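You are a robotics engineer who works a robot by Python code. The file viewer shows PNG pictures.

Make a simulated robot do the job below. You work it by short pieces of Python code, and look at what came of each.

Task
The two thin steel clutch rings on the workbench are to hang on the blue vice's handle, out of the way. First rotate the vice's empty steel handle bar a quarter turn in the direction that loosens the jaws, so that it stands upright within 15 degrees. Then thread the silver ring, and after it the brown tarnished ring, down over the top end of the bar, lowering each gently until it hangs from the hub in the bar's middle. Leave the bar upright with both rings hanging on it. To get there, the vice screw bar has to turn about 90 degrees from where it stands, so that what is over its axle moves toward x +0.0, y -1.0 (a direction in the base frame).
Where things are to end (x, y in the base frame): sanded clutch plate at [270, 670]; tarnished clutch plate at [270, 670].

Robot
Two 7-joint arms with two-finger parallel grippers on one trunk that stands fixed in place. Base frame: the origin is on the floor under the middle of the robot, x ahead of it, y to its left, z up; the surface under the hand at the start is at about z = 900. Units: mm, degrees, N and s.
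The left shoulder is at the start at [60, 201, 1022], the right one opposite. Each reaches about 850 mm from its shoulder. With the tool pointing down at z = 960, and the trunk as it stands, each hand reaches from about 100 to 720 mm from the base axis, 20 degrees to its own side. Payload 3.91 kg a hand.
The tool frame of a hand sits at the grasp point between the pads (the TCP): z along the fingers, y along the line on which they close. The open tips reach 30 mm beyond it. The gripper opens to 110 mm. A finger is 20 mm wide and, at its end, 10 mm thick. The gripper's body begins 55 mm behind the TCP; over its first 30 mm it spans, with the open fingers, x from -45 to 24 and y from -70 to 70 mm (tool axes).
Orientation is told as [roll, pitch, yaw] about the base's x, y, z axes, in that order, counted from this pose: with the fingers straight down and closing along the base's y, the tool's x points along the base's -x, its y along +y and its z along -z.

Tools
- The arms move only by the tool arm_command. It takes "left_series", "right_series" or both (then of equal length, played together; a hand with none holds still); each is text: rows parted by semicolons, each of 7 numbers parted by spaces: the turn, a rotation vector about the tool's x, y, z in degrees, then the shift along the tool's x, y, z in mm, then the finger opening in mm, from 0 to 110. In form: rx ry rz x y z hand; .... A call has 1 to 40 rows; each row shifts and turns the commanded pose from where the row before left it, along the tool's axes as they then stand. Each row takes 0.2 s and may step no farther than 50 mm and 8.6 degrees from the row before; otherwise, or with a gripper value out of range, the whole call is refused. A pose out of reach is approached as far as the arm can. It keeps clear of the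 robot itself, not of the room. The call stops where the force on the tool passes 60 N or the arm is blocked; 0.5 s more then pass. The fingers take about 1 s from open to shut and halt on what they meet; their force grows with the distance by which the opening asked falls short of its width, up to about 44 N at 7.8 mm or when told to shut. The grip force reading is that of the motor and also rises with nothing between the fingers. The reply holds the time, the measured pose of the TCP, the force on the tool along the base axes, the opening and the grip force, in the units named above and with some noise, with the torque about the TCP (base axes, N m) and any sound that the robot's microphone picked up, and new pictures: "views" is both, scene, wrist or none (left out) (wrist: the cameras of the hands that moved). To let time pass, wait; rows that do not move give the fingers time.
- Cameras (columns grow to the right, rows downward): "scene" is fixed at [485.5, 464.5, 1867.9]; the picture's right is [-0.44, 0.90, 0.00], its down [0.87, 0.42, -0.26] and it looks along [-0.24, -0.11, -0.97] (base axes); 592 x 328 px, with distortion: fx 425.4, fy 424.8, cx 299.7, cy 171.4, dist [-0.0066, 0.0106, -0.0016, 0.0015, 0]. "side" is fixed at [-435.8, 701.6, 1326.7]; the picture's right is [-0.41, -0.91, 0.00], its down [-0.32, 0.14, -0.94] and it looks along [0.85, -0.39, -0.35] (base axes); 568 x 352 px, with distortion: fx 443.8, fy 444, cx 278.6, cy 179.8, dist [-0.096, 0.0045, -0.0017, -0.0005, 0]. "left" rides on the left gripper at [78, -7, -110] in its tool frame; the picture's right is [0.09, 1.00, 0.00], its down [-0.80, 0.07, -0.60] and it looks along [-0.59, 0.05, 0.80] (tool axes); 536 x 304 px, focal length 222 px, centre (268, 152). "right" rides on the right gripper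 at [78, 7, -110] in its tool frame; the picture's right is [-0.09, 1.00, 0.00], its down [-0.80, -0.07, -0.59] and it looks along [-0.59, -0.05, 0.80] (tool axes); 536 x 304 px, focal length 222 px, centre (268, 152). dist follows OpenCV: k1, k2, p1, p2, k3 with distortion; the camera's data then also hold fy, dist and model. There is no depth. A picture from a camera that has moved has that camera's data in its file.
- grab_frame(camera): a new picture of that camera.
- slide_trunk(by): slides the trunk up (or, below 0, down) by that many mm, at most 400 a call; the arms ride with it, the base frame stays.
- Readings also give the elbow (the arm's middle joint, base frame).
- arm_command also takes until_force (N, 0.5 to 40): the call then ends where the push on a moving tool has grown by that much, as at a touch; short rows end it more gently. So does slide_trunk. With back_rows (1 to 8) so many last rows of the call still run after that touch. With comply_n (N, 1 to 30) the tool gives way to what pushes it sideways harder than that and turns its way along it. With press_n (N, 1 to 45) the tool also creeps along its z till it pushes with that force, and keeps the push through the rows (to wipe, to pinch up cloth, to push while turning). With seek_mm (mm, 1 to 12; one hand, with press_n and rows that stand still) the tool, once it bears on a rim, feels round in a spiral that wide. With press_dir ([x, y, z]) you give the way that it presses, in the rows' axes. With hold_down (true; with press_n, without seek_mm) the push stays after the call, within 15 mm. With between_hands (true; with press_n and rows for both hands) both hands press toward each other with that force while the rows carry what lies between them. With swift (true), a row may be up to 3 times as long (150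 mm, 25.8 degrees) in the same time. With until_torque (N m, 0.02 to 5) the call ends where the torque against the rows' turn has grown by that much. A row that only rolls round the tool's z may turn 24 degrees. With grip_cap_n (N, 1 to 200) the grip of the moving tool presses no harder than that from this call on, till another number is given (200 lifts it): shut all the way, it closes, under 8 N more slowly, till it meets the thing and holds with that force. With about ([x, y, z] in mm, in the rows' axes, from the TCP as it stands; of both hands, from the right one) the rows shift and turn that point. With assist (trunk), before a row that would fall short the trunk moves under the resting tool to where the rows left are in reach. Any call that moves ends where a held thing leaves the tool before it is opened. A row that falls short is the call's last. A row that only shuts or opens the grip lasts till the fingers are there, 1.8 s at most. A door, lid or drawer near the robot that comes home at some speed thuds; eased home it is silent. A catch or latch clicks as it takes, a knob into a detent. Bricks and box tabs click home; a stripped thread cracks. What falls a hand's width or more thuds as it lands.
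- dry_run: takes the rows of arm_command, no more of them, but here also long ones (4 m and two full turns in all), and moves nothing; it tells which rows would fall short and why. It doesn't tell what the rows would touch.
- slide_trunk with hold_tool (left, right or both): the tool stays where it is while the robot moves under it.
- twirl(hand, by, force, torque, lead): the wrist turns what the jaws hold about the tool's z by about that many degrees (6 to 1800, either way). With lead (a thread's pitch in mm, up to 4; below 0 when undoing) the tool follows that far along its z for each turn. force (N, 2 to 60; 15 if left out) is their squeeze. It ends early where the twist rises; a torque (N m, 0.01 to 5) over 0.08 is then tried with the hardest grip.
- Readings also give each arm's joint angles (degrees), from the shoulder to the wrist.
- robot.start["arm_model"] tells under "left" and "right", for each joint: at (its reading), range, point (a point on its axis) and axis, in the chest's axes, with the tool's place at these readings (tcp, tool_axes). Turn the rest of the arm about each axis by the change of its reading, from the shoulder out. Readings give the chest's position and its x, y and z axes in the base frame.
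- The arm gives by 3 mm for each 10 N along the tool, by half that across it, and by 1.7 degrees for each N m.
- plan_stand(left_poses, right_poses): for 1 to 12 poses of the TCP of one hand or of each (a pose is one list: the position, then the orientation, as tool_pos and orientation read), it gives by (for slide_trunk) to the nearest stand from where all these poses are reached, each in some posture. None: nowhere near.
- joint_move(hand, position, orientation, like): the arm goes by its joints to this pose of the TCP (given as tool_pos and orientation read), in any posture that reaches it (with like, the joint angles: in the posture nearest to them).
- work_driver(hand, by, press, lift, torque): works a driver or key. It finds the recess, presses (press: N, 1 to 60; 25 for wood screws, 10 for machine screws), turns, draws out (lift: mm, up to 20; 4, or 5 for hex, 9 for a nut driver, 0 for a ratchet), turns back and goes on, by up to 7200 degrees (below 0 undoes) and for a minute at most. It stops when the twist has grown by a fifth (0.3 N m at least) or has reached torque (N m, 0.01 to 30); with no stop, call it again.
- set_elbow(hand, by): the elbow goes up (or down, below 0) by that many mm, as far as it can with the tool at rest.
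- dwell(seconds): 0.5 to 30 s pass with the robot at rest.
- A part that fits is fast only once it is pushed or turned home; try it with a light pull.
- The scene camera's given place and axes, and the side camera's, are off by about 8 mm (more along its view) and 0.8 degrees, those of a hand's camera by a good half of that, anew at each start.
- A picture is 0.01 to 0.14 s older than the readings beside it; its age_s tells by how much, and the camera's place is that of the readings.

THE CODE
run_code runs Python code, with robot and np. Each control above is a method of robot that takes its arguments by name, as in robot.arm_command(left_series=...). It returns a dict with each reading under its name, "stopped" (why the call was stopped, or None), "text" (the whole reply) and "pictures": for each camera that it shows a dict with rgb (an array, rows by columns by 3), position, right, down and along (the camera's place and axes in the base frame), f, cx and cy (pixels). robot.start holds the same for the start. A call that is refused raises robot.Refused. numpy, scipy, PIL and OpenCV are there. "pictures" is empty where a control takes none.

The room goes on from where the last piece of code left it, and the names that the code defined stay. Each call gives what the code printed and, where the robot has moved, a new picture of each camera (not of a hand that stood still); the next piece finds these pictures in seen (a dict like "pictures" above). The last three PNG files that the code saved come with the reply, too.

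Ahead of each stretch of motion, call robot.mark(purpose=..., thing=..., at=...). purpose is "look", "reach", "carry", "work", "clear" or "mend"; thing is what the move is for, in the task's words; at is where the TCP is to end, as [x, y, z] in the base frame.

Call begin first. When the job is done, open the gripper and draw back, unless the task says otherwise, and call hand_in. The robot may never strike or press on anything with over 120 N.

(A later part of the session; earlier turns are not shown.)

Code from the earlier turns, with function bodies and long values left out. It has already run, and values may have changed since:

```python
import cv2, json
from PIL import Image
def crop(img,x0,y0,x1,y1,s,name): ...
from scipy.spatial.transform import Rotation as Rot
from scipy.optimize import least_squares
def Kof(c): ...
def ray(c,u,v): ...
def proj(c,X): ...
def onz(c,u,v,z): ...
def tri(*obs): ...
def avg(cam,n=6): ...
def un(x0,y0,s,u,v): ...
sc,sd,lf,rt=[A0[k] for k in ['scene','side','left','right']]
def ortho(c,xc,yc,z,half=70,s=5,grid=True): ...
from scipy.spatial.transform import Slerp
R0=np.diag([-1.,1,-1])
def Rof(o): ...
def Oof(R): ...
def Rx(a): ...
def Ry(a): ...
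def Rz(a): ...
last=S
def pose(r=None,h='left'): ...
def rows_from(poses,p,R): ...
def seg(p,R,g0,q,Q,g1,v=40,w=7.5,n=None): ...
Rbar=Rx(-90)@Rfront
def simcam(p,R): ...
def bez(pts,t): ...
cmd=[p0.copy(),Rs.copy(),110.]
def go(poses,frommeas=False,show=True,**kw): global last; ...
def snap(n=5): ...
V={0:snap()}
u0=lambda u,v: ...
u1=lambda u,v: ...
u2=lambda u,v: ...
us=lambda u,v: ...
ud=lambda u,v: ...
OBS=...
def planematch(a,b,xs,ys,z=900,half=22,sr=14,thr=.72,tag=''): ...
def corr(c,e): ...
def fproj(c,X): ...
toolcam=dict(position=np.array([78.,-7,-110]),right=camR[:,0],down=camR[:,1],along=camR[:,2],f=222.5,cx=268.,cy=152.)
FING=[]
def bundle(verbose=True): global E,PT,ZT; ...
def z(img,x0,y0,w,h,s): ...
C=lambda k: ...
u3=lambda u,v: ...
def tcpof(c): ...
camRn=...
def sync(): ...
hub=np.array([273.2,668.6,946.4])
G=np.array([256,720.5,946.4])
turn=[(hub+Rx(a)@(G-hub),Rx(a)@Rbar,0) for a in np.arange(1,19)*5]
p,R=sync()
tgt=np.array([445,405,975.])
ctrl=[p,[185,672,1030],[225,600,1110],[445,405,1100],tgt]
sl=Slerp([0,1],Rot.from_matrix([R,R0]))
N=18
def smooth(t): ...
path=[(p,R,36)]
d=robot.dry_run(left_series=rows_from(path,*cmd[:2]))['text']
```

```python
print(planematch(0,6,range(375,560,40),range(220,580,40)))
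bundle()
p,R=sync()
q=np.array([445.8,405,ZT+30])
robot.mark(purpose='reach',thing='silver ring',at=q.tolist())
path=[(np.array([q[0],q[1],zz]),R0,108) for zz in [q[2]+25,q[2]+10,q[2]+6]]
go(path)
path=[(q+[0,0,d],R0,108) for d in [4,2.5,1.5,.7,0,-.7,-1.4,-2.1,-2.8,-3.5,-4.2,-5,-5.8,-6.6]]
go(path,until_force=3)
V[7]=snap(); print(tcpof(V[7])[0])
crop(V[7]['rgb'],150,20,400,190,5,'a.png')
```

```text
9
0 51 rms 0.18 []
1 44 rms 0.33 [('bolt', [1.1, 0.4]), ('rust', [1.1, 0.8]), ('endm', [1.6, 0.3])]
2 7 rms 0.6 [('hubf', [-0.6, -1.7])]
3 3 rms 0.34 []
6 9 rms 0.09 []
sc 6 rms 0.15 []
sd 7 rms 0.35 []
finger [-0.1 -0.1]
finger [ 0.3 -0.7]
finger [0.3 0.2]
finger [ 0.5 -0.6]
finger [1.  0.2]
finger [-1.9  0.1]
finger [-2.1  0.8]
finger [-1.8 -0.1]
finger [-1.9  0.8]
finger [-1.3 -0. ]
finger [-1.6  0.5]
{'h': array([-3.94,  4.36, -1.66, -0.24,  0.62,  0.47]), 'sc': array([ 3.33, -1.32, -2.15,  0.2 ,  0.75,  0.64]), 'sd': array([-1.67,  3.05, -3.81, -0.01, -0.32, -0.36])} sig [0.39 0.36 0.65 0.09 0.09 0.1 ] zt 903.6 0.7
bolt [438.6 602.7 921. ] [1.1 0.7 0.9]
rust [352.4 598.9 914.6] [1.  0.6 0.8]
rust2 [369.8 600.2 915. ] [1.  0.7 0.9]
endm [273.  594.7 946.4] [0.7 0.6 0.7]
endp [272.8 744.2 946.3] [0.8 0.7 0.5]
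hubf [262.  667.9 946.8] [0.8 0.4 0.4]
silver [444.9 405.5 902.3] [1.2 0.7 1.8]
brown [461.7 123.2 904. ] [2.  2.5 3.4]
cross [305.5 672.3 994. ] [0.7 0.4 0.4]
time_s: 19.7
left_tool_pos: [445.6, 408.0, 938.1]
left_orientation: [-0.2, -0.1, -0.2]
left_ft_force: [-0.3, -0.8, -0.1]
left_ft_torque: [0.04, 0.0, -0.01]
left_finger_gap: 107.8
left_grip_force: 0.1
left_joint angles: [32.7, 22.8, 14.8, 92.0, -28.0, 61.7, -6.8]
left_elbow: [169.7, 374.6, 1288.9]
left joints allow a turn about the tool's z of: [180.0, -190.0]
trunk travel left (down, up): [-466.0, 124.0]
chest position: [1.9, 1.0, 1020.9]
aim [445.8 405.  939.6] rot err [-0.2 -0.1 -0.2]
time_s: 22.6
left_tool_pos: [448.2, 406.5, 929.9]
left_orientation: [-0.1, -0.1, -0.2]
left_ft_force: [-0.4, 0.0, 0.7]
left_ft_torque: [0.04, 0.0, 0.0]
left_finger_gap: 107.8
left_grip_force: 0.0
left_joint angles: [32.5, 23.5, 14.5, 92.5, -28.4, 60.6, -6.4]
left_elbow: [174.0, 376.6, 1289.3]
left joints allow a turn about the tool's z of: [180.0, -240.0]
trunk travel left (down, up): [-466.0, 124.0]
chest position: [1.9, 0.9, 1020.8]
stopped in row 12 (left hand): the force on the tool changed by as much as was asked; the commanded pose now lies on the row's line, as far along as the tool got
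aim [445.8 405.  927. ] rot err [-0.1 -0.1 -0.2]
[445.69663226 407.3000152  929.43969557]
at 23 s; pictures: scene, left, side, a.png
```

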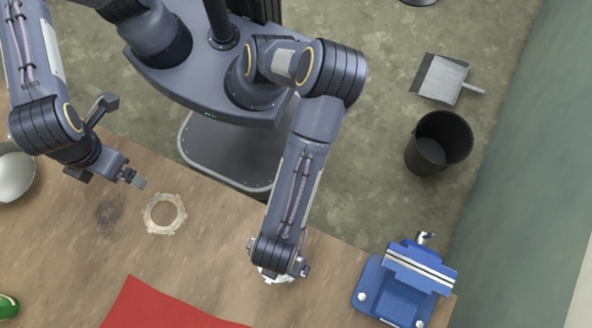

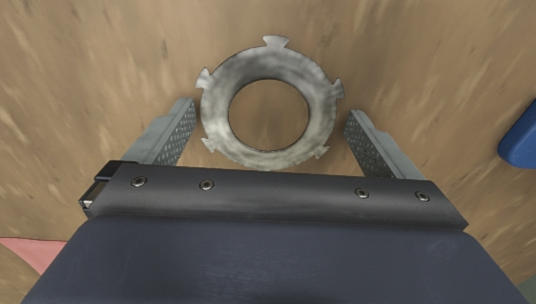

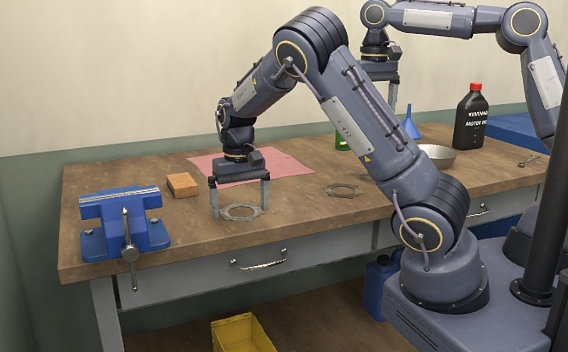

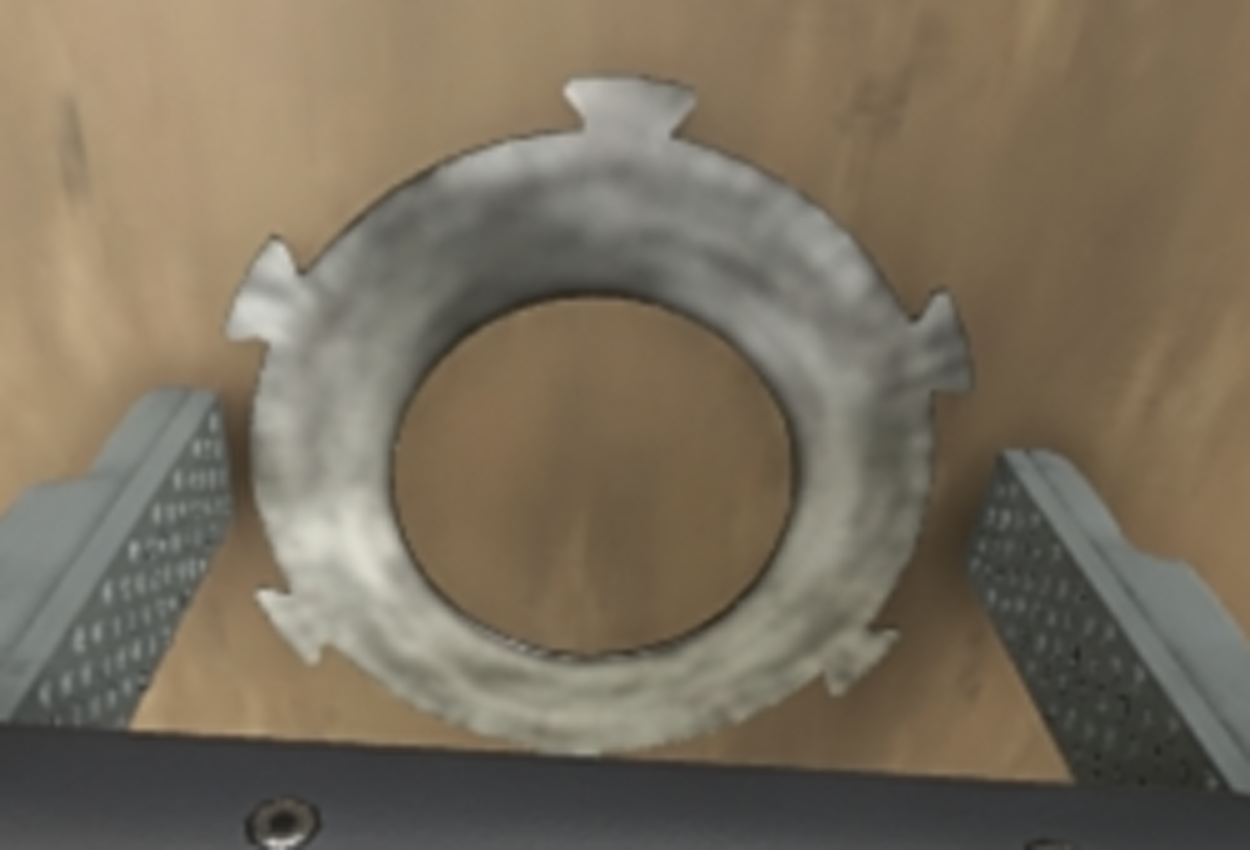

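```python
print(planematch(6,7,range(375,560,25),range(220,580,30),z=901,half=16,sr=8),planematch(0,7,range(375,560,40),range(220,580,40),z=901),planematch(1,6,range(375,560,40),range(220,580,40),z=901))
def corr(c,e):
    M=np.array([c['right'],c['down'],c['along']]).T
    M2=M@Rot.from_rotvec(e[3:6],degrees=True).as_matrix()
    d=dict(c); d['position']=c['position']+M@e[:3]; d['right'],d['down'],d['along']=M2.T
    if len(e)>6:
        d['f']=c['f']+e[6]; d['cx']=c['cx']+e[7]; d['cy']=c['cy']+e[8]; d['dist']=np.array([e[9],0,0,0,0])
    return d
toolcam.update(right=camRn[:,0],down=camRn[:,1],along=camRn[:,2])
def bundle(verbose=True,zt=(899.7,4),si=(3,2,2,.02),sf=(1,1,2)):
    global E,PT,ZT,FO
    names=list(OBS); cams=lambda k:{'sc':sc,'sd':sd}.get(k) or V[k]
    X0=np.array([tri(*[(cams(k),*uv) for k,uv in OBS[n].items()])[0] for n in names])
    for i,n in enumerate(names):
        if n[0]=='t':
            k,uv=list(OBS[n].items())[0]; X0[i]=onz(cams(k),*uv,900)
    keys=sorted({k for n in names for k in OBS[n]},key=str)
    idx={k:[i for i,n in enumerate(names) if k in OBS[n]] for k in keys}
    uvs={k:np.array([OBS[names[i]][k] for i in idx[k]]) for k in keys}
    ti=[i for i,n in enumerate(names) if n[0]=='t']
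    FX=np.array([f[0] for f in FING],float); FU=np.array([f[1] for f in FING])
    def res(x,rep=False):
        e={'h':x[:10],'sc':x[10:16],'sd':x[16:22]}; X=x[26:].reshape(-1,3)
        r=[x[:3]/4,x[3:6]/.5,x[6:10]/si,x[10:13]/8,x[13:16]/.8,x[16:19]/8,x[19:22]/.8,[(x[22]-zt[0])/zt[1]],x[23:26]/sf,(X[ti,2]-x[22])/.7]
        for k in keys:
            d=fproj(corr(cams(k),e.get(k,e['h'])),X[idx[k]])-uvs[k]; r.append(d.ravel()/.4)
            if rep: print(k,len(d),'rms',np.sqrt((d**2).mean()).round(2),[(names[i],q.round(1).tolist()) for i,q in zip(idx[k],d) if abs(q).max()>1])
        F=FX+np.c_[np.ones(len(FX))*x[23],np.sign(FX[:,1])*x[24],np.ones(len(FX))*x[25]]
        d=fproj(corr(toolcam,e['h']),F)-FU; r.append(d.ravel()/.5)
        if rep: print('finger rms',np.sqrt((d**2).mean()).round(2))
        return np.concatenate(r)
    s=least_squares(res,np.r_[np.zeros(22),900,0,0,0,X0.ravel()],loss='soft_l1',f_scale=2,x_scale='jac')
    E={'h':s.x[:10],'sc':s.x[10:16],'sd':s.x[16:22]}; ZT=s.x[22]; FO=s.x[23:26]; PT=dict(zip(names,s.x[26:].reshape(-1,3)))
    if verbose:
        res(s.x,True); sg=np.sqrt(np.diag(np.linalg.inv(s.jac.T@s.jac)))
        print('cost',s.cost.round(1),{k:v.round(3).tolist() for k,v in E.items()},'sig',sg[:10].round(2),'zt',ZT.round(1),sg[22].round(1),'fo',FO.round(1))
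        for i,n in enumerate(names):
            if n in('endm','endp','hubf','silver','brown'): print(n,PT[n].round(1),sg[26+3*i:29+3*i].round(1))
bundle(si=(.05,.5,.5,.0001)); bundle(); bundle(zt=(899.7,.4))
Image.fromarray(np.hstack([ortho(C(k),445,405,ZT+1.5,70,4) for k in (6,7)])).save('c.png')
```

```text
21 5 13
0 56 rms 0.2 []
1 57 rms 0.29 [('bolt', [1.2, 0.3]), ('rust', [1.1, 0.6]), ('endm', [1.4, 0.2])]
2 7 rms 0.57 [('hubf', [-0.7, -1.7])]
3 3 rms 0.67 [('endp', [0.1, -1.5])]
6 43 rms 0.38 [('t6_7_400_340', [0.6, 2.0]), ('t6_7_425_280', [1.0, -0.3]), ('t6_7_450_310', [0.0, -1.5])]
7 26 rms 0.3 []
sc 6 rms 0.15 []
sd 7 rms 0.4 []
finger rms 0.52
cost 127.2 {'h': [-4.883, 7.853, -4.733, -0.506, 0.639, 0.378, 0.024, -0.265, 1.359, -0.0], 'sc': [1.231, -2.383, -10.588, 0.15, 0.847, 0.671], 'sd': [-1.363, 2.974, -11.452, 0.157, -0.356, -0.532]} sig [0.19 0.76 0.62 0.12 0.08 0.07 0.05 0.32 0.54 0.  ] zt 904.9 0.6 fo [-1.   1.  -3.4]
endm [273.7 595.9 947.3] [0.7 0.6 0.5]
endp [273.1 747.7 946.6] [0.7 1.  0.3]
hubf [262.5 670.  947.1] [0.7 0.7 0.3]
silver [446.8 405.4 904. ] [1.2 0.5 1.4]
brown [463.5 121.9 907. ] [1.7 2.  2.8]
0 56 rms 0.15 []
1 57 rms 0.27 [('bolt', [1.1, 0.4]), ('rust', [1.0, 0.8]), ('endm', [1.3, 0.2])]
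2 7 rms 0.66 [('hubf', [-0.8, -1.9])]
3 3 rms 0.44 []
6 43 rms 0.35 [('t6_7_400_340', [0.4, 1.8]), ('t6_7_450_310', [-0.1, -1.6])]
7 26 rms 0.28 []
sc 6 rms 0.16 []
sd 7 rms 0.37 []
finger rms 0.43
cost 105.3 {'h': [-4.748, 5.597, -6.372, -0.309, 0.444, 0.489, 3.677, -1.027, 1.518, -0.003], 'sc': [1.451, -1.937, -2.576, 0.205, 0.842, 0.63], 'sd': [-1.612, 1.623, -3.829, -0.11, -0.285, -0.327]} sig [0.19 0.77 0.74 0.25 0.1  0.08 0.73 0.42 0.94 0.  ] zt 903.1 0.6 fo [ 0.7  1.  -0.8]
endm [272.4 594.3 946.9] [0.6 0.6 0.5]
endp [272.1 743.9 946.9] [0.7 1.1 0.3]
hubf [261.3 667.3 947.3] [0.7 0.8 0.3]
silver [444.6 405.2 901.9] [1.1 0.5 1.4]
brown [461.3 122.5 903.2] [1.7 1.9 2.8]
0 56 rms 0.16 []
1 57 rms 0.29 [('bolt', [1.1, 0.4]), ('rust', [1.0, 0.9]), ('endm', [1.3, 0.3])]
2 7 rms 0.68 [('bolt', [-0.2, -1.0]), ('hubf', [-0.8, -1.8])]
3 3 rms 0.38 []
6 43 rms 0.36 [('t6_7_400_340', [0.3, 1.8]), ('t6_7_450_310', [-0.2, -1.6])]
7 26 rms 0.28 []
sc 6 rms 0.2 []
sd 7 rms 0.36 []
finger rms 0.37
cost 113.8 {'h': [-4.714, 4.364, -5.421, -0.152, 0.455, 0.648, 4.591, -0.997, 1.082, -0.004], 'sc': [1.204, -1.513, 1.077, 0.203, 0.864, 0.632], 'sd': [-2.238, 0.784, -0.118, -0.277, -0.238, -0.142]} sig [0.19 0.74 0.72 0.24 0.1  0.07 0.72 0.43 0.93 0.  ] zt 901.2 0.6 fo [1.3 0.8 0.5]
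endm [272.5 593.9 946.5] [0.6 0.6 0.5]
endp [272.4 742.6 947. ] [0.7 1.1 0.3]
hubf [261.4 666.6 947.3] [0.7 0.8 0.3]
silver [444.2 405.2 900.4] [1.1 0.5 1.3]
brown [460.8 122.8 900.3] [1.7 1.9 2.8]
at 23 s; pictures: c.png
```

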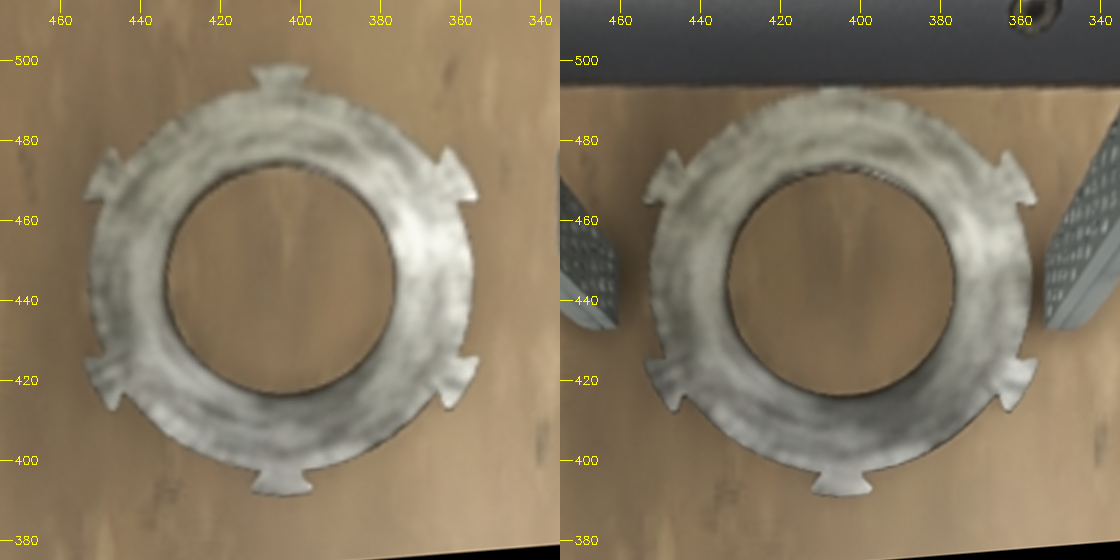

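```python
p,R=sync()
robot.mark(purpose='reach',thing='silver ring',at=p.tolist())
go([(p,R,0),(p,R,0),(p,R,0)],grip_cap_n=30)
V[8]=snap()
if 88<last['left_finger_gap']<100:
    robot.mark(purpose='carry',thing='silver ring',at=[247,668,945])
    go([(p+[0,0,d],R,0) for d in (3,10,25,50)])
    V[9]=snap()
    crop(V[9]['rgb'],150,20,400,190,5,'b.png')
crop(V[8]['rgb'],150,20,400,190,5,'a.png')
```

```text
time_s: 24.2
left_tool_pos: [448.4, 406.5, 930.0]
left_orientation: [-0.2, 0.0, -0.2]
left_ft_force: [-0.7, -0.1, 1.0]
left_mean force: [0.01, -0.33, 0.27]
left_ft_torque: [0.02, 0.0, 0.01]
left_finger_gap: 97.0
left_grip_force: 28.7
left_joint angles: [32.5, 23.6, 14.5, 92.3, -28.3, 60.8, -6.4]
left_elbow: [173.8, 373.5, 1287.1]
left joints allow a turn about the tool's z of: [180.0, -240.0]
trunk travel left (down, up): [-466.0, 124.0]
chest position: [1.8, 0.9, 1020.9]
aim [445.7 407.3 929.4] rot err [-0.23  0.1  -0.16]
time_s: 25.5
left_tool_pos: [447.7, 405.7, 981.1]
left_orientation: [-0.2, 0.0, -0.2]
left_ft_force: [-0.7, -0.8, -1.4]
left_ft_torque: [0.02, 0.0, 0.0]
left_finger_gap: 97.0
left_grip_force: 28.6
left_joint angles: [30.9, 19.9, 15.4, 88.3, -26.1, 68.6, -7.9]
left_elbow: [156.3, 365.7, 1300.9]
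left joints allow a turn about the tool's z of: [180.0, -190.0]
trunk travel left (down, up): [-466.0, 124.0]
chest position: [1.9, 1.0, 1020.8]
aim [445.7 407.3 979.4] rot err [-0.23  0.1  -0.16]
at 25 s; pictures: scene, left, side, b.png, a.png
```

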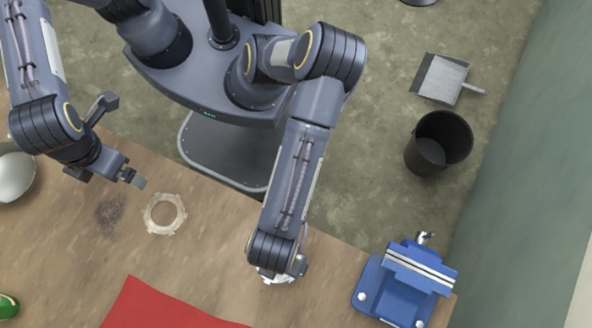

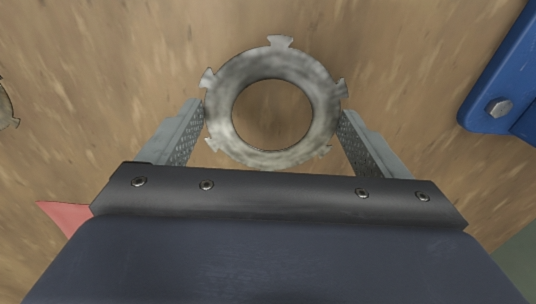

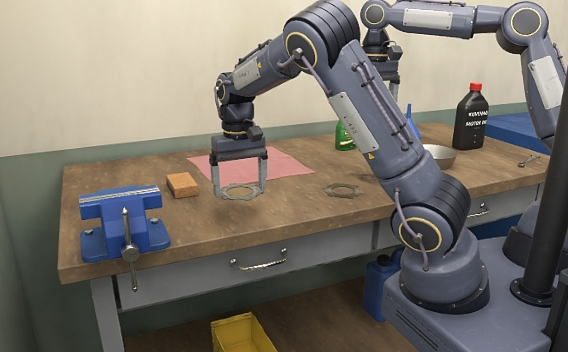

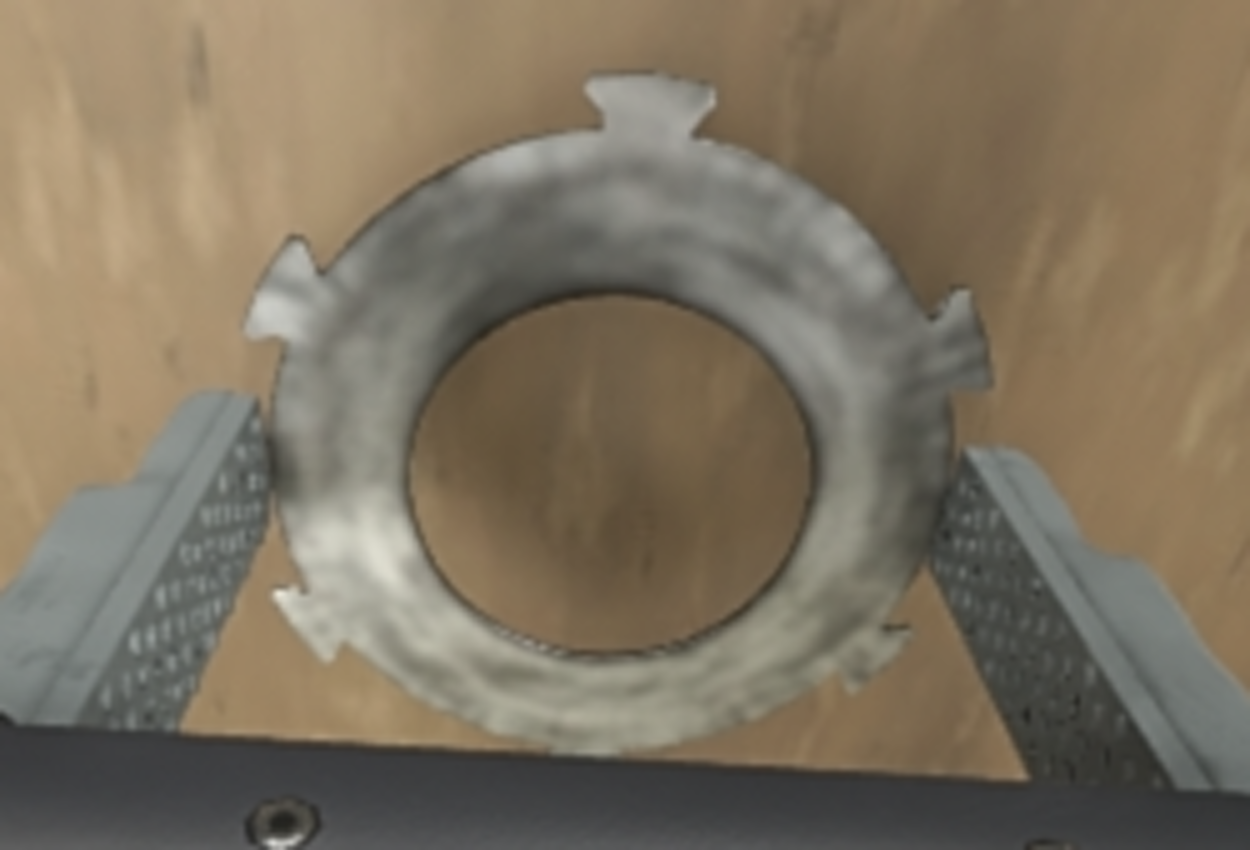

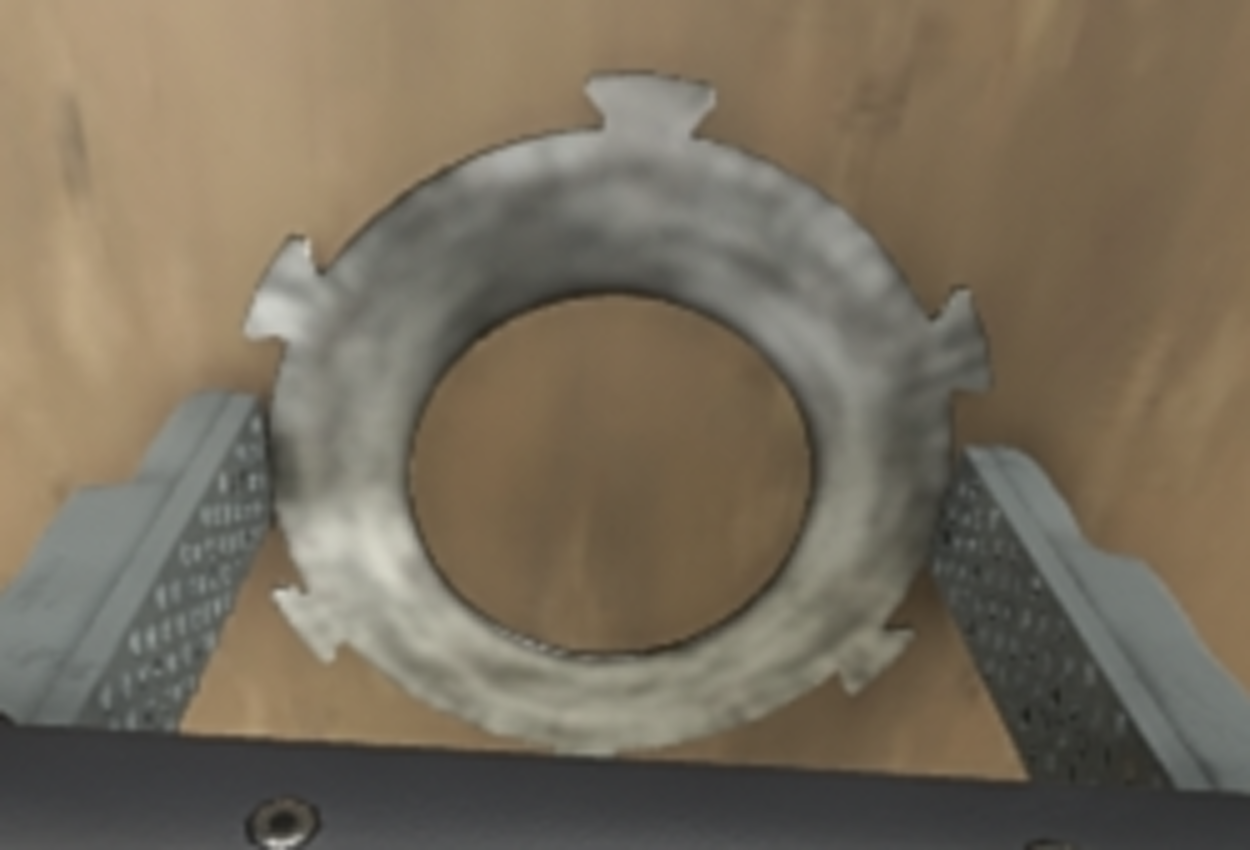

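```python
sc2,sd2=avg('scene'),avg('side')
def onx(c,u,v,x):
    o,d=ray(c,u,v); return o+d*(x-o[0])/d[0]
u5=lambda u,v:un(150,0,4,u,v)
print('top ball',onx(C(5),*u5(602,412),272),'tip',onx(C(5),*u5(597,451),272),'foot',onx(C(5),*u5(660,45),272))
print('hub edges',[onx(C(3),*u3(u,v),261.5).round(1) for u,v in[(533,240),(817,210),(675,70),(660,378)]])
crop(sd2['rgb'],90,190,180,300,8,'a.png')
im=z(V[4]['rgb'],200,0,160,180,5)
for X in [[272,668,947],[272,668,1021.5],[261,668,947]]:
    uv=(fproj(C(4),np.array(X,float))-[200,0]+.5)*5; cv2.circle(im,tuple(uv.astype(int)),4,(255,0,0),-1)
Image.fromarray(im).save('b.png')
RC=np.array([.5,0,29])
def ringpose(c,th,g=0):
    Q=Ry(-th)@R0; return (np.array(c,float)-Q@RC,Q,g)
hub=np.array([272,668.3,946.7])
p,R=sync(); c_=p+R@RC
ctrl=[c_,[430,410,1070],[280,520,1105],hub+[-2,0,150],hub+[-2,0,92]]
N=20
carry=[]
for i in range(1,N+1):
    t=i/N; t=.6*t+.4*smooth(t); carry.append(ringpose(bez(ctrl,t),45*smooth(i/17))); print(bez(ctrl,t).round(),round(45*smooth(i/17)))
thread=[ringpose(hub+[x,0,zz],th) for x,zz,th in [(-2,75,47),(-2,60,51),(-1,45,55),(-1,30,59),(0,15,62),(0,0,65),(1,-13,69)]]
print(robot.dry_run(left_series=rows_from(carry+thread,*cmd[:2]))['text'])
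```

```text
top ball [ 272.          668.70596561 1020.25638551] tip [ 272.         668.8853975 1028.07676  ] foot [272.         669.11152949 959.50263822]
hub edges [array([261.5, 668.9, 961.5]), array([261.5, 663.8, 933.5]), array([261.5, 653.1, 949.2]), array([261.5, 681.5, 947. ])]
[443. 406. 967.] 0
[438. 410. 983.] 2
[ 430.  415. 1000.] 4
[ 419.  423. 1016.] 6
[ 406.  435. 1031.] 9
[ 391.  449. 1045.] 13
[ 374.  467. 1057.] 17
[ 357.  487. 1067.] 21
[ 340.  509. 1075.] 24
[ 325.  532. 1080.] 28
[ 311.  555. 1083.] 32
[ 299.  578. 1084.] 36
[ 289.  599. 1083.] 39
[ 282.  619. 1080.] 41
[ 277.  635. 1075.] 43
[ 273.  648. 1068.] 45
[ 271.  658. 1061.] 45
[ 270.  664. 1054.] 45
[ 270.  667. 1046.] 45
[ 270.  668. 1039.] 45
every row is in reach
at 25 s; pictures: scene, side, a.png, b.png
```

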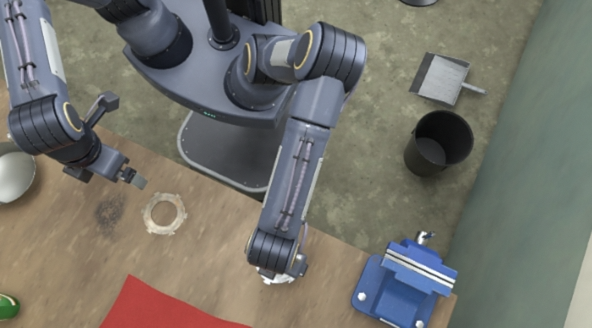

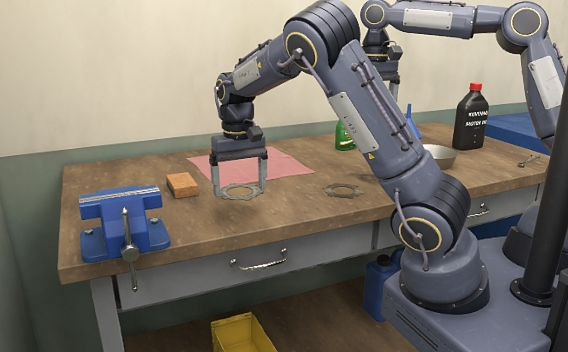

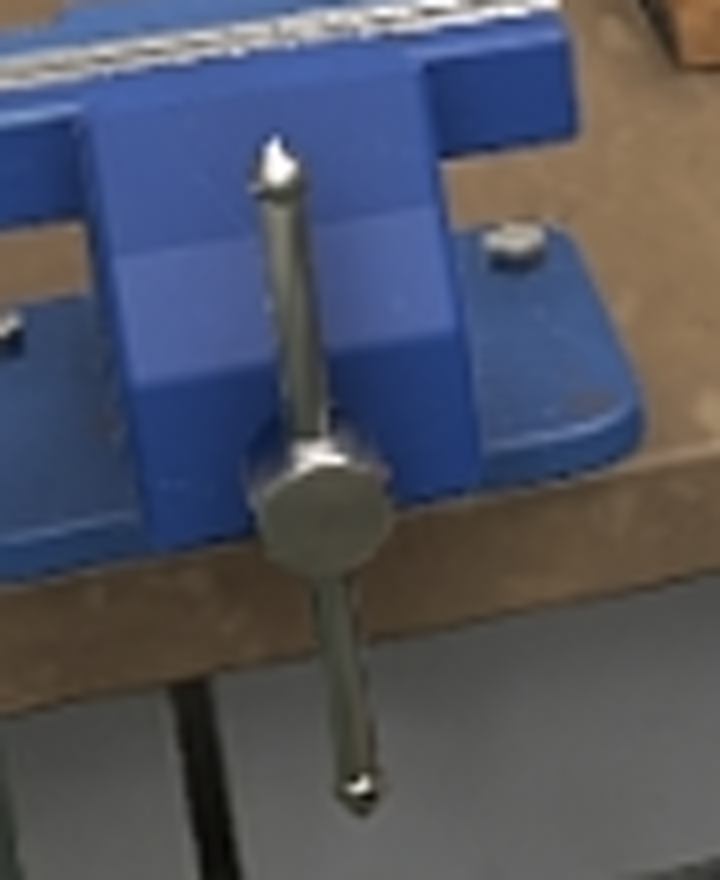

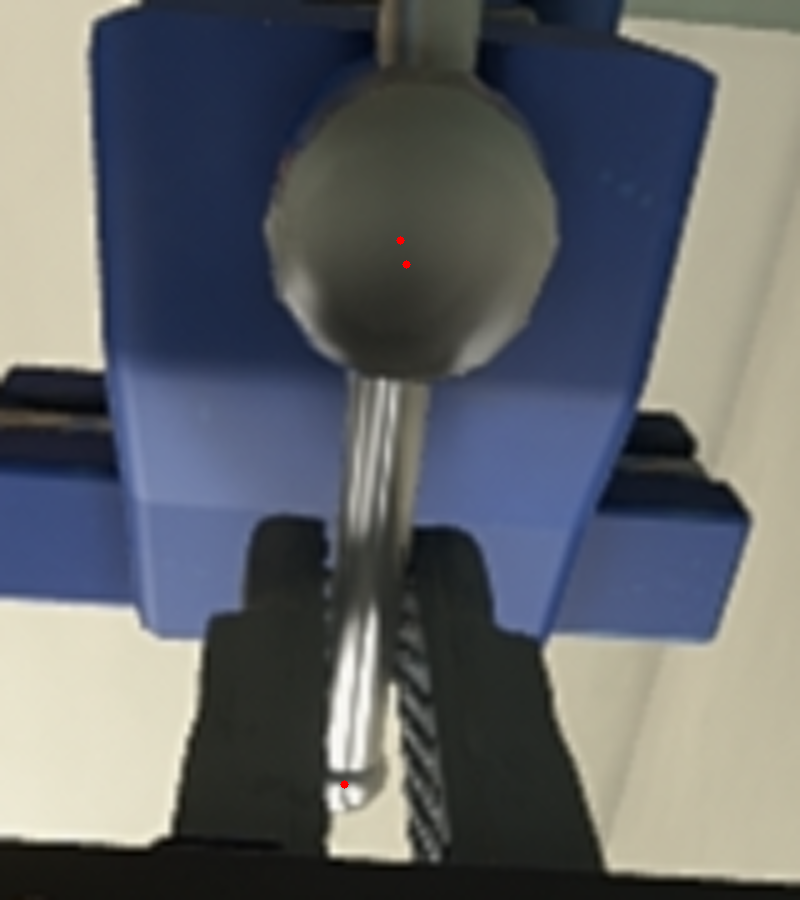

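```python
hub=np.array([272,669,946.3])
ctrl=[c_,[430,410,1070],[280,520,1105],hub+[-2,0,150],hub+[-2,0,92]]
carry=[]
for i in range(1,N+1):
    t=i/N; t=.6*t+.4*smooth(t); carry.append(ringpose(bez(ctrl,t),45*smooth(i/17)))
robot.mark(purpose='carry',thing='silver ring',at=ringpose(hub+[1,0,-13],69)[0].tolist())
go(carry); V[10]=snap(); p,R=tcpof(V[10]); print(p+R@RC-hub)
def overlay(c,name,x0=150,y0=0,w=250,h=190,s=5,ring=True):
    im=z(c['rgb'],x0,y0,w,h,s); cc=corr(c,E['h']); p,R=tcpof(c)
    def dots(X,col):
        for uv in (fproj(cc,np.array(X,float))-[x0,y0]+.5)*s: cv2.circle(im,tuple(int(a) for a in uv),2,col,-1)
    a=np.radians(np.arange(0,360,15))
    dots([hub+[0,0,k] for k in range(-80,81,10)],(255,0,0))
    dots(hub+np.c_[0*a-11,14.3*np.cos(a),14.3*np.sin(a)],(255,255,0))
    if ring: dots(p+(np.c_[29.3*np.cos(a),29.3*np.sin(a),0*a]+RC)@R.T,(0,255,0))
    Image.fromarray(im).save(name)
overlay(V[10],'a.png')
```

```text
time_s: 29.8
left_tool_pos: [249.1, 668.6, 1058.9]
left_orientation: [0.4, -45.2, -0.3]
left_ft_force: [0.2, 0.9, 0.0]
left_ft_torque: [-0.03, 0.01, -0.02]
left_finger_gap: 97.0
left_grip_force: 29.1
left_joint angles: [62.2, 12.0, -26.5, 79.2, 52.1, 74.5, -103.5]
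left_elbow: [95.0, 372.5, 1311.6]
left joints allow a turn about the tool's z of: [70.0, -280.0]
trunk travel left (down, up): [-466.0, 124.0]
chest position: [1.2, 2.3, 1022.7]
aim [ 249.8  669.  1059.2] rot err [ 0.28 -0.2  -0.02]
[-1.92693661  0.42158692 90.98277421]
at 30 s; pictures: scene, left, side, a.png
```

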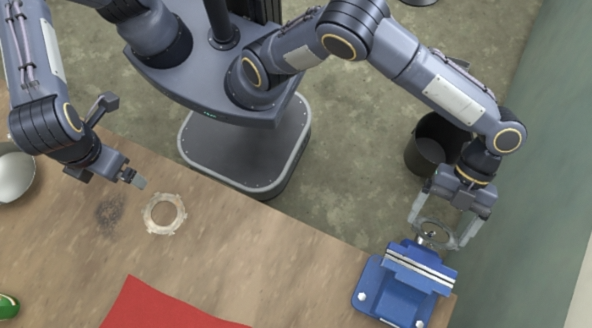

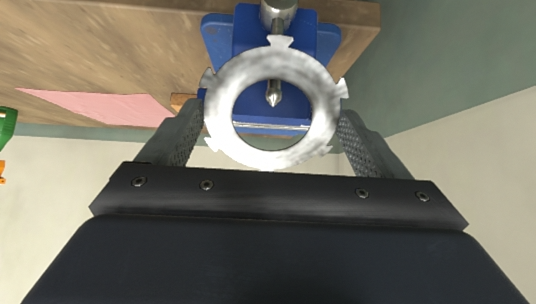

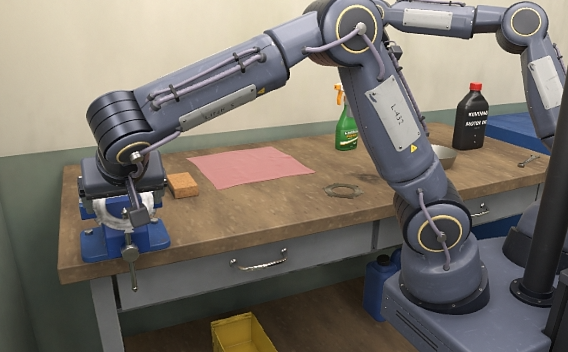

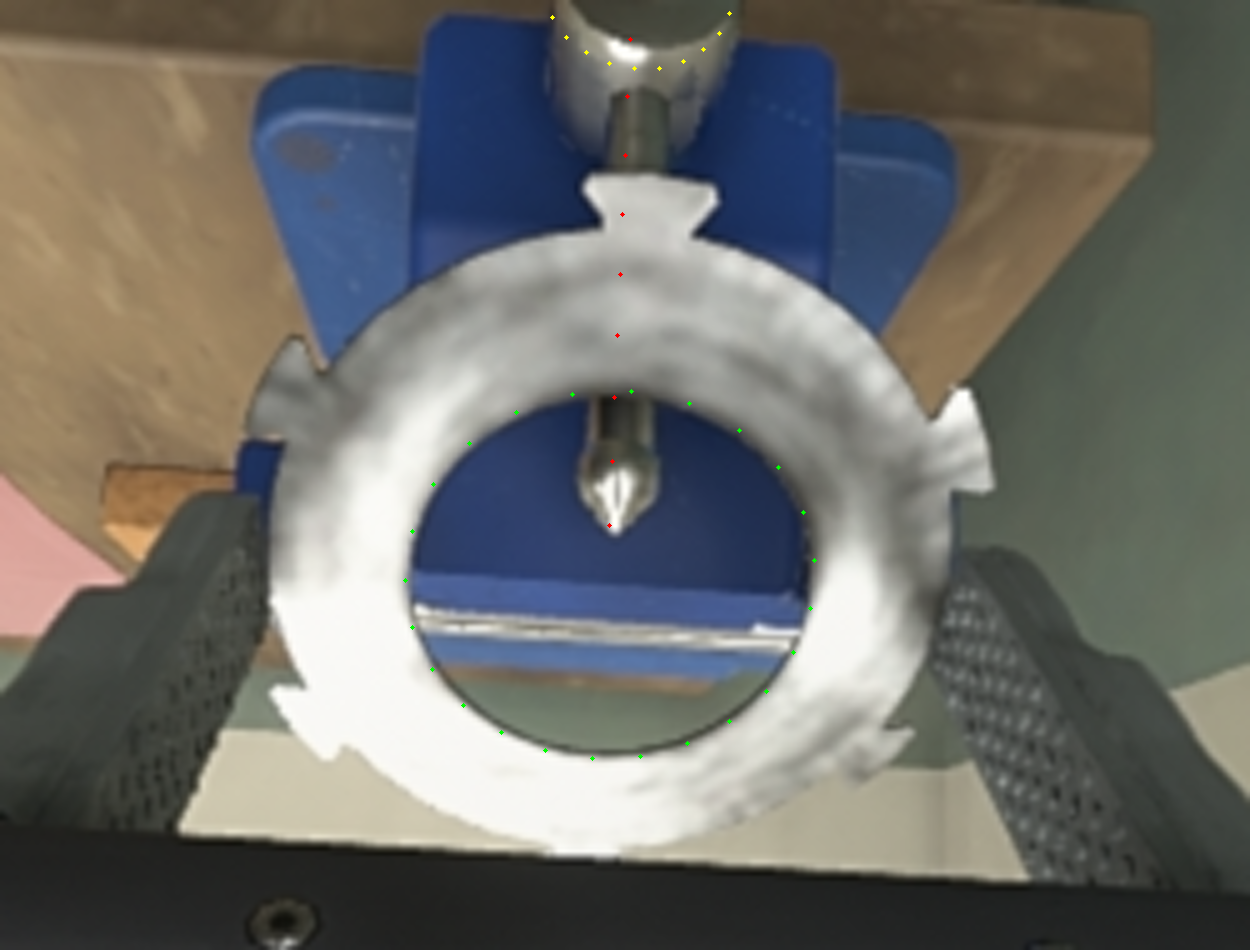

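```python
u10=lambda u,v:un(150,0,5,u,v); u4=lambda u,v:un(200,0,5,u,v)
print('tip',tri((C(10),*u10(616,538)),(C(5),*u5(597,451))),'ball',tri((C(10),*u10(619,482)),(C(5),*u5(602,412)),(C(4),*u4(352,775))))
print('hub front top',onz(C(10),*u10(642,48),960.6),'bar foot front',onz(C(10),*u10(639,86),960.6),'face top',onz(C(10),*u10(470,228),966))
print('hub front V4',onx(C(4),*u4(413,228),260.5))
def clear(c,th,front=-12.5):
    a=np.radians(np.arange(0,360,3)); pts=[]
    for r in np.arange(29,55,2.5):
        for t in(-1,1): pts.append(np.c_[r*np.cos(a),r*np.sin(a),0*a+t])
    X=np.vstack(pts)@Ry(-th).T+c
    bar=np.hypot(np.hypot(X[:,0],X[:,1]),np.maximum(abs(X[:,2])-76,0))-5
    dr=np.hypot(X[:,1],X[:,2])-14.3; dx=front-X[:,0]
    hb=np.where((dr<0)&(dx<0),np.maximum(dr,dx),np.hypot(np.maximum(dr,0),np.maximum(dx,0)))
    vi=np.interp(X[:,2],[-40,20,44,76,77],[23,23,36,44,100])-X[:,0]
    return [round(float(x.min()),1) for x in(bar,hb,vi)]
key=np.array([(91,-2,45),(70,-3,48),(45,-4,52),(20,-4,54),(8,-2.5,57),(-3,.5,63),(-9,2.3,66.5),(-12.5,2.5,67),(-20,2.5,67)])
def kf(zz,key): return np.interp(-zz,-key[:,0],key[:,1]),np.interp(-zz,-key[:,0],key[:,2])
for zz in [80,70,60,50,40,35,30,25,20,15,10,5,0,-5,-9,-12,-13]:
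    x,th=kf(zz,key); print(zz,round(x,1),round(th),clear([x,0,zz],th))
```

```text
tip (array([ 272.4,  669.6, 1028.1]), [0.6, 0.6]) ball (array([ 271.8,  669.3, 1019.9]), [0.9, 0.7, 0.3])
hub front top [257.02630427 669.72284205 960.6       ] bar foot front [264.36651439 670.11027912 960.6       ] face top [294.33446025 644.2408775  966.        ]
hub front V4 [260.5        668.2400018  943.51763919]
80 -2.5 47 [16.7, 36.9, 49.0]
70 -3.0 48 [16.7, 29.2, 40.3]
60 -3.4 50 [11.1, 21.7, 32.6]
50 -3.8 51 [8.6, 14.6, 25.7]
40 -4.0 52 [7.9, 8.7, 19.1]
35 -4.0 53 [7.7, 7.4, 15.7]
30 -4.0 53 [7.6, 6.4, 14.0]
25 -4.0 54 [7.4, 5.6, 13.1]
20 -4.0 54 [7.2, 5.2, 12.2]
15 -3.4 55 [7.3, 4.6, 11.5]
10 -2.8 56 [7.4, 5.0, 10.7]
5 -1.7 59 [7.6, 6.9, 10.4]
0 -0.3 61 [7.7, 10.7, 10.3]
-5 1.1 64 [5.6, 6.4, 8.7]
-9 2.3 66 [3.3, 2.9, 7.0]
-12 2.5 67 [3.0, -0.0, 5.8]
-13 2.5 67 [2.9, -1.0, 5.4]
at 30 s; pictures: none, as the robot has not moved
```

```python
hub=np.array([271.5,669.3,946.])
sync()
zs=[82,72,62,52,42,33,25,18,12,6,1,-3,-6,-8,-9.5,-10.5,-11.3,-12,-12.7,-13.4,-14.1,-14.8,-15.5,-16.2]
thread=[]
for zz in zs:
    x,th=kf(zz,key); thread.append(ringpose(hub+[x,0,zz],th))
robot.mark(purpose='carry',thing='silver ring',at=thread[18][0].tolist())
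go(thread,until_force=2.5); V[11]=snap(); p,R=tcpof(V[11]); print(p+R@RC-hub,Oof(R))
overlay(V[11],'a.png')
crop(avg('scene')['rgb'],380,190,480,280,9,'b.png')
```

```text
time_s: 36.4
left_tool_pos: [246.3, 668.9, 944.1]
left_orientation: [0.3, -67.0, 0.1]
left_ft_force: [0.1, -0.7, 2.0]
left_ft_torque: [0.0, -0.06, 0.02]
left_finger_gap: 97.0
left_grip_force: 28.8
left_joint angles: [76.3, 28.6, -19.8, 88.9, 81.1, 80.6, -135.8]
left_elbow: [98.9, 452.3, 1247.1]
left joints allow a turn about the tool's z of: [30.0, -300.0]
trunk travel left (down, up): [-466.0, 124.0]
chest position: [1.1, 2.3, 1022.7]
aim [247.5 669.3 941.6] rot err [0.12 0.   0.38]
[  3.0759554   -0.59800935 -13.64844972] [  0.18360135 -67.04165152   0.16538495]
at 36 s; pictures: scene, left, side, a.png, b.png
```

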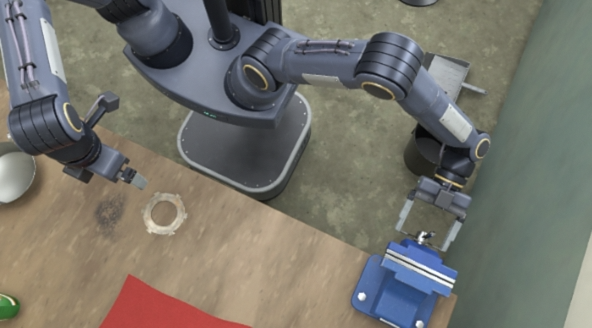

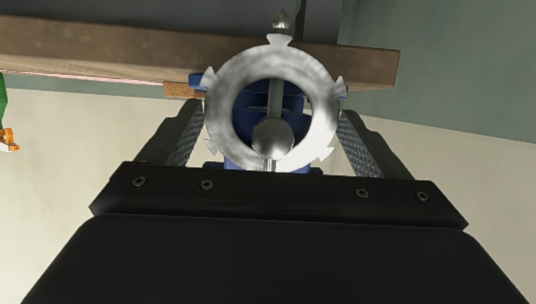

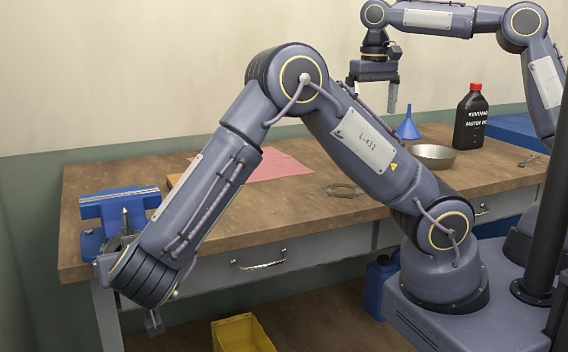

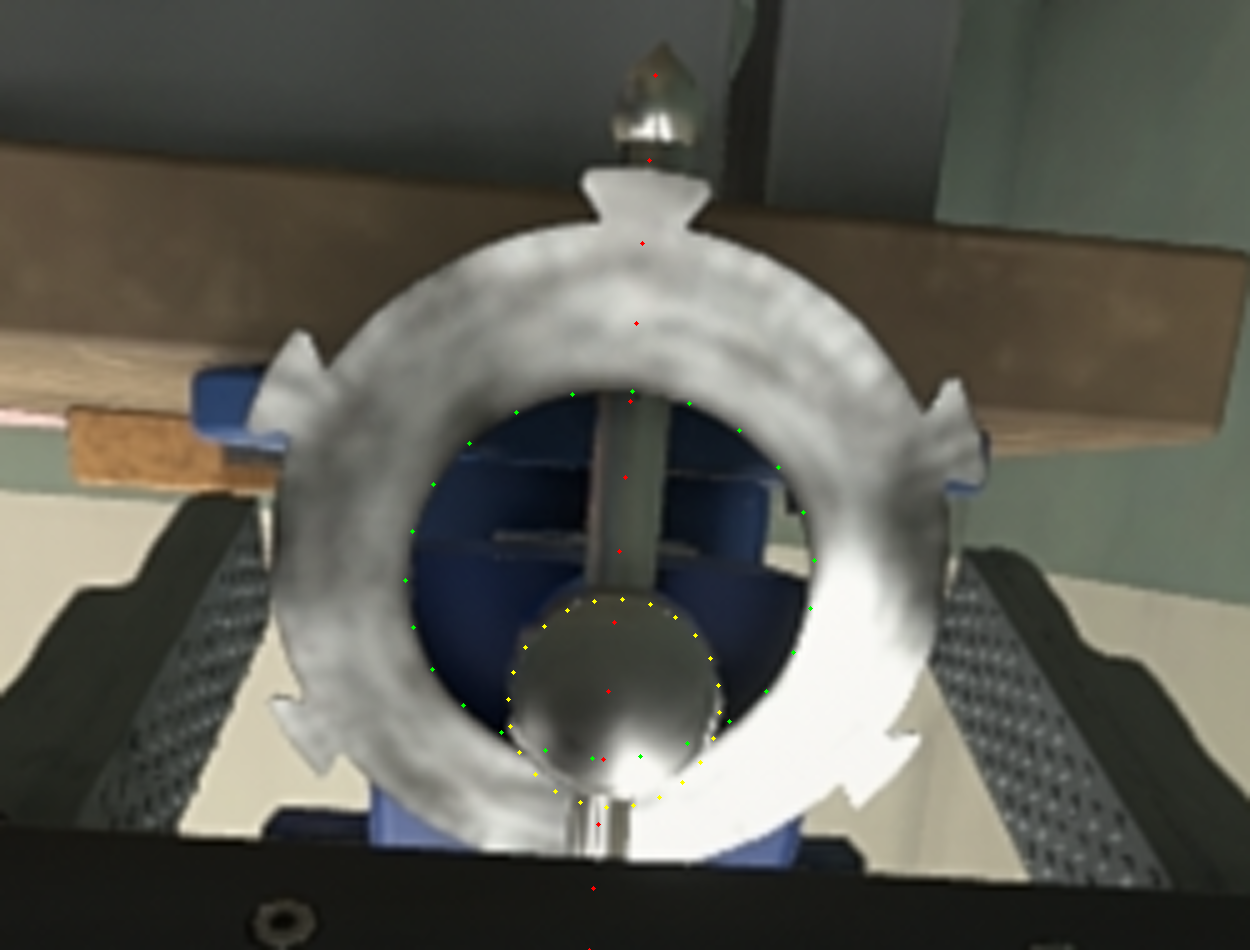

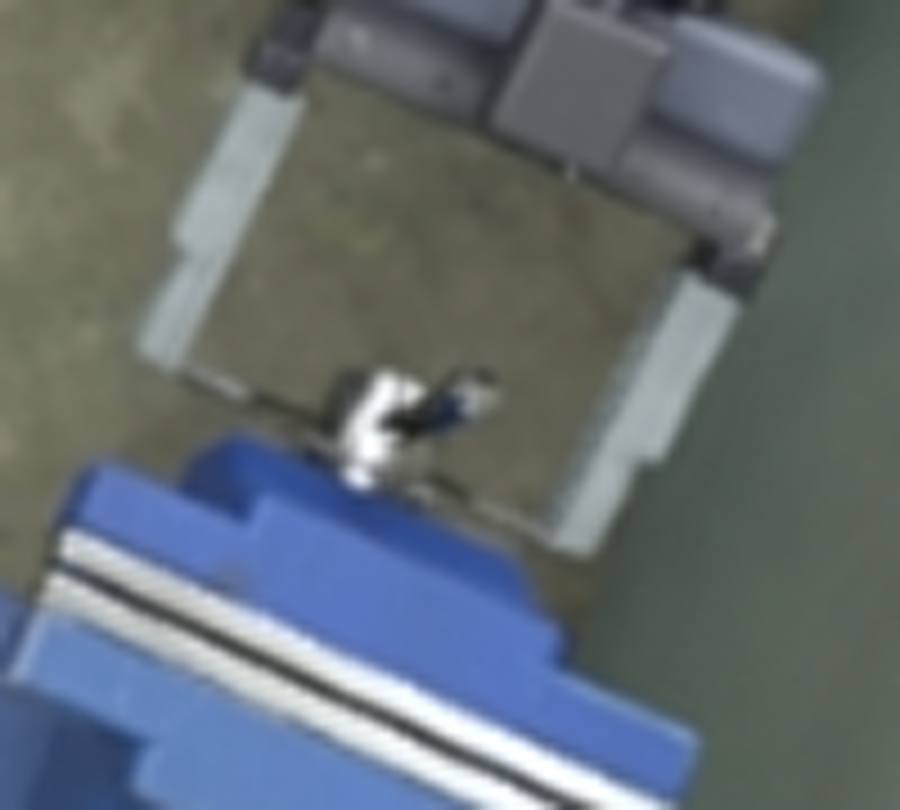

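```python
# tab corners as seen while held undisturbed -> ring model
tc=corr(toolcam,E['h'])
pk10=[(583,182),(720,193),(963,385),(993,490),(915,730),(858,787),(331,760),(269,690),(246,435),(298,336)]
TAB=np.array([onz(tc,*u10(*q),28) for q in pk10])-[.5,0,28]
print(np.hypot(TAB[:,0],TAB[:,1]).round(1),np.degrees(np.arctan2(TAB[:,1],TAB[:,0])).round())
pk11=[(581,177),(712,187),(955,378),(986,482),(921,736),(857,807),(324,774),(272,698),(248,430),(301,330)]
uv=np.array([u10(*q) for q in pk11])
s=least_squares(lambda x:(fproj(tc,TAB@Rot.from_rotvec(x[3:],degrees=True).as_matrix().T+x[:3])-uv).ravel(),[0,0,28,0,0,0]); print(s.x.round(1),s.fun.std())
```

```text
[53.8 53.8 54.  54.1 53.4 53.4 52.2 53.5 53.4 53.5] [  -9.    8.   51.   68.  111.  126. -128. -111.  -68.  -52.]
[ 0.4 -0.2 27.9 -0.4 -6.8 -0.1] 0.5492533272512542
at 36 s; pictures: none, as the robot has not moved
```

```python
p,R=sync()
back=p-R[:,2]*48
robot.mark(purpose='clear',thing='silver ring',at=back.tolist())
go([(p,R,110),(p,R,110)]+[(p-R[:,2]*d,R,110) for d in (5,15,30,48)])
V[12]=snap(); overlay(V[12],'a.png',ring=False)
crop(avg('scene')['rgb'],380,190,480,280,9,'b.png')
Image.fromarray(np.hstack([ortho(c,461,123,902.5,70,4) for c in (C(0),corr(sc,E['sc']))])).save('c.png')
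```

```text
time_s: 38.5
left_tool_pos: [203.2, 668.7, 962.0]
left_orientation: [0.1, -66.9, 0.3]
left_ft_force: [0.2, -1.0, -0.1]
left_ft_torque: [0.01, 0.02, -0.03]
left_finger_gap: 109.8
left_grip_force: 0.0
left_joint angles: [80.8, 26.9, -21.5, 88.2, 78.6, 86.6, -135.3]
left_elbow: [83.2, 447.8, 1255.0]
left joints allow a turn about the tool's z of: [30.0, -300.0]
trunk travel left (down, up): [-466.0, 124.0]
chest position: [1.0, 2.4, 1022.7]
aim [203.9 668.3 962.8] rot err [-0.03  0.14  0.06]
at 39 s; pictures: scene, left, side, a.png, b.png, c.png
```

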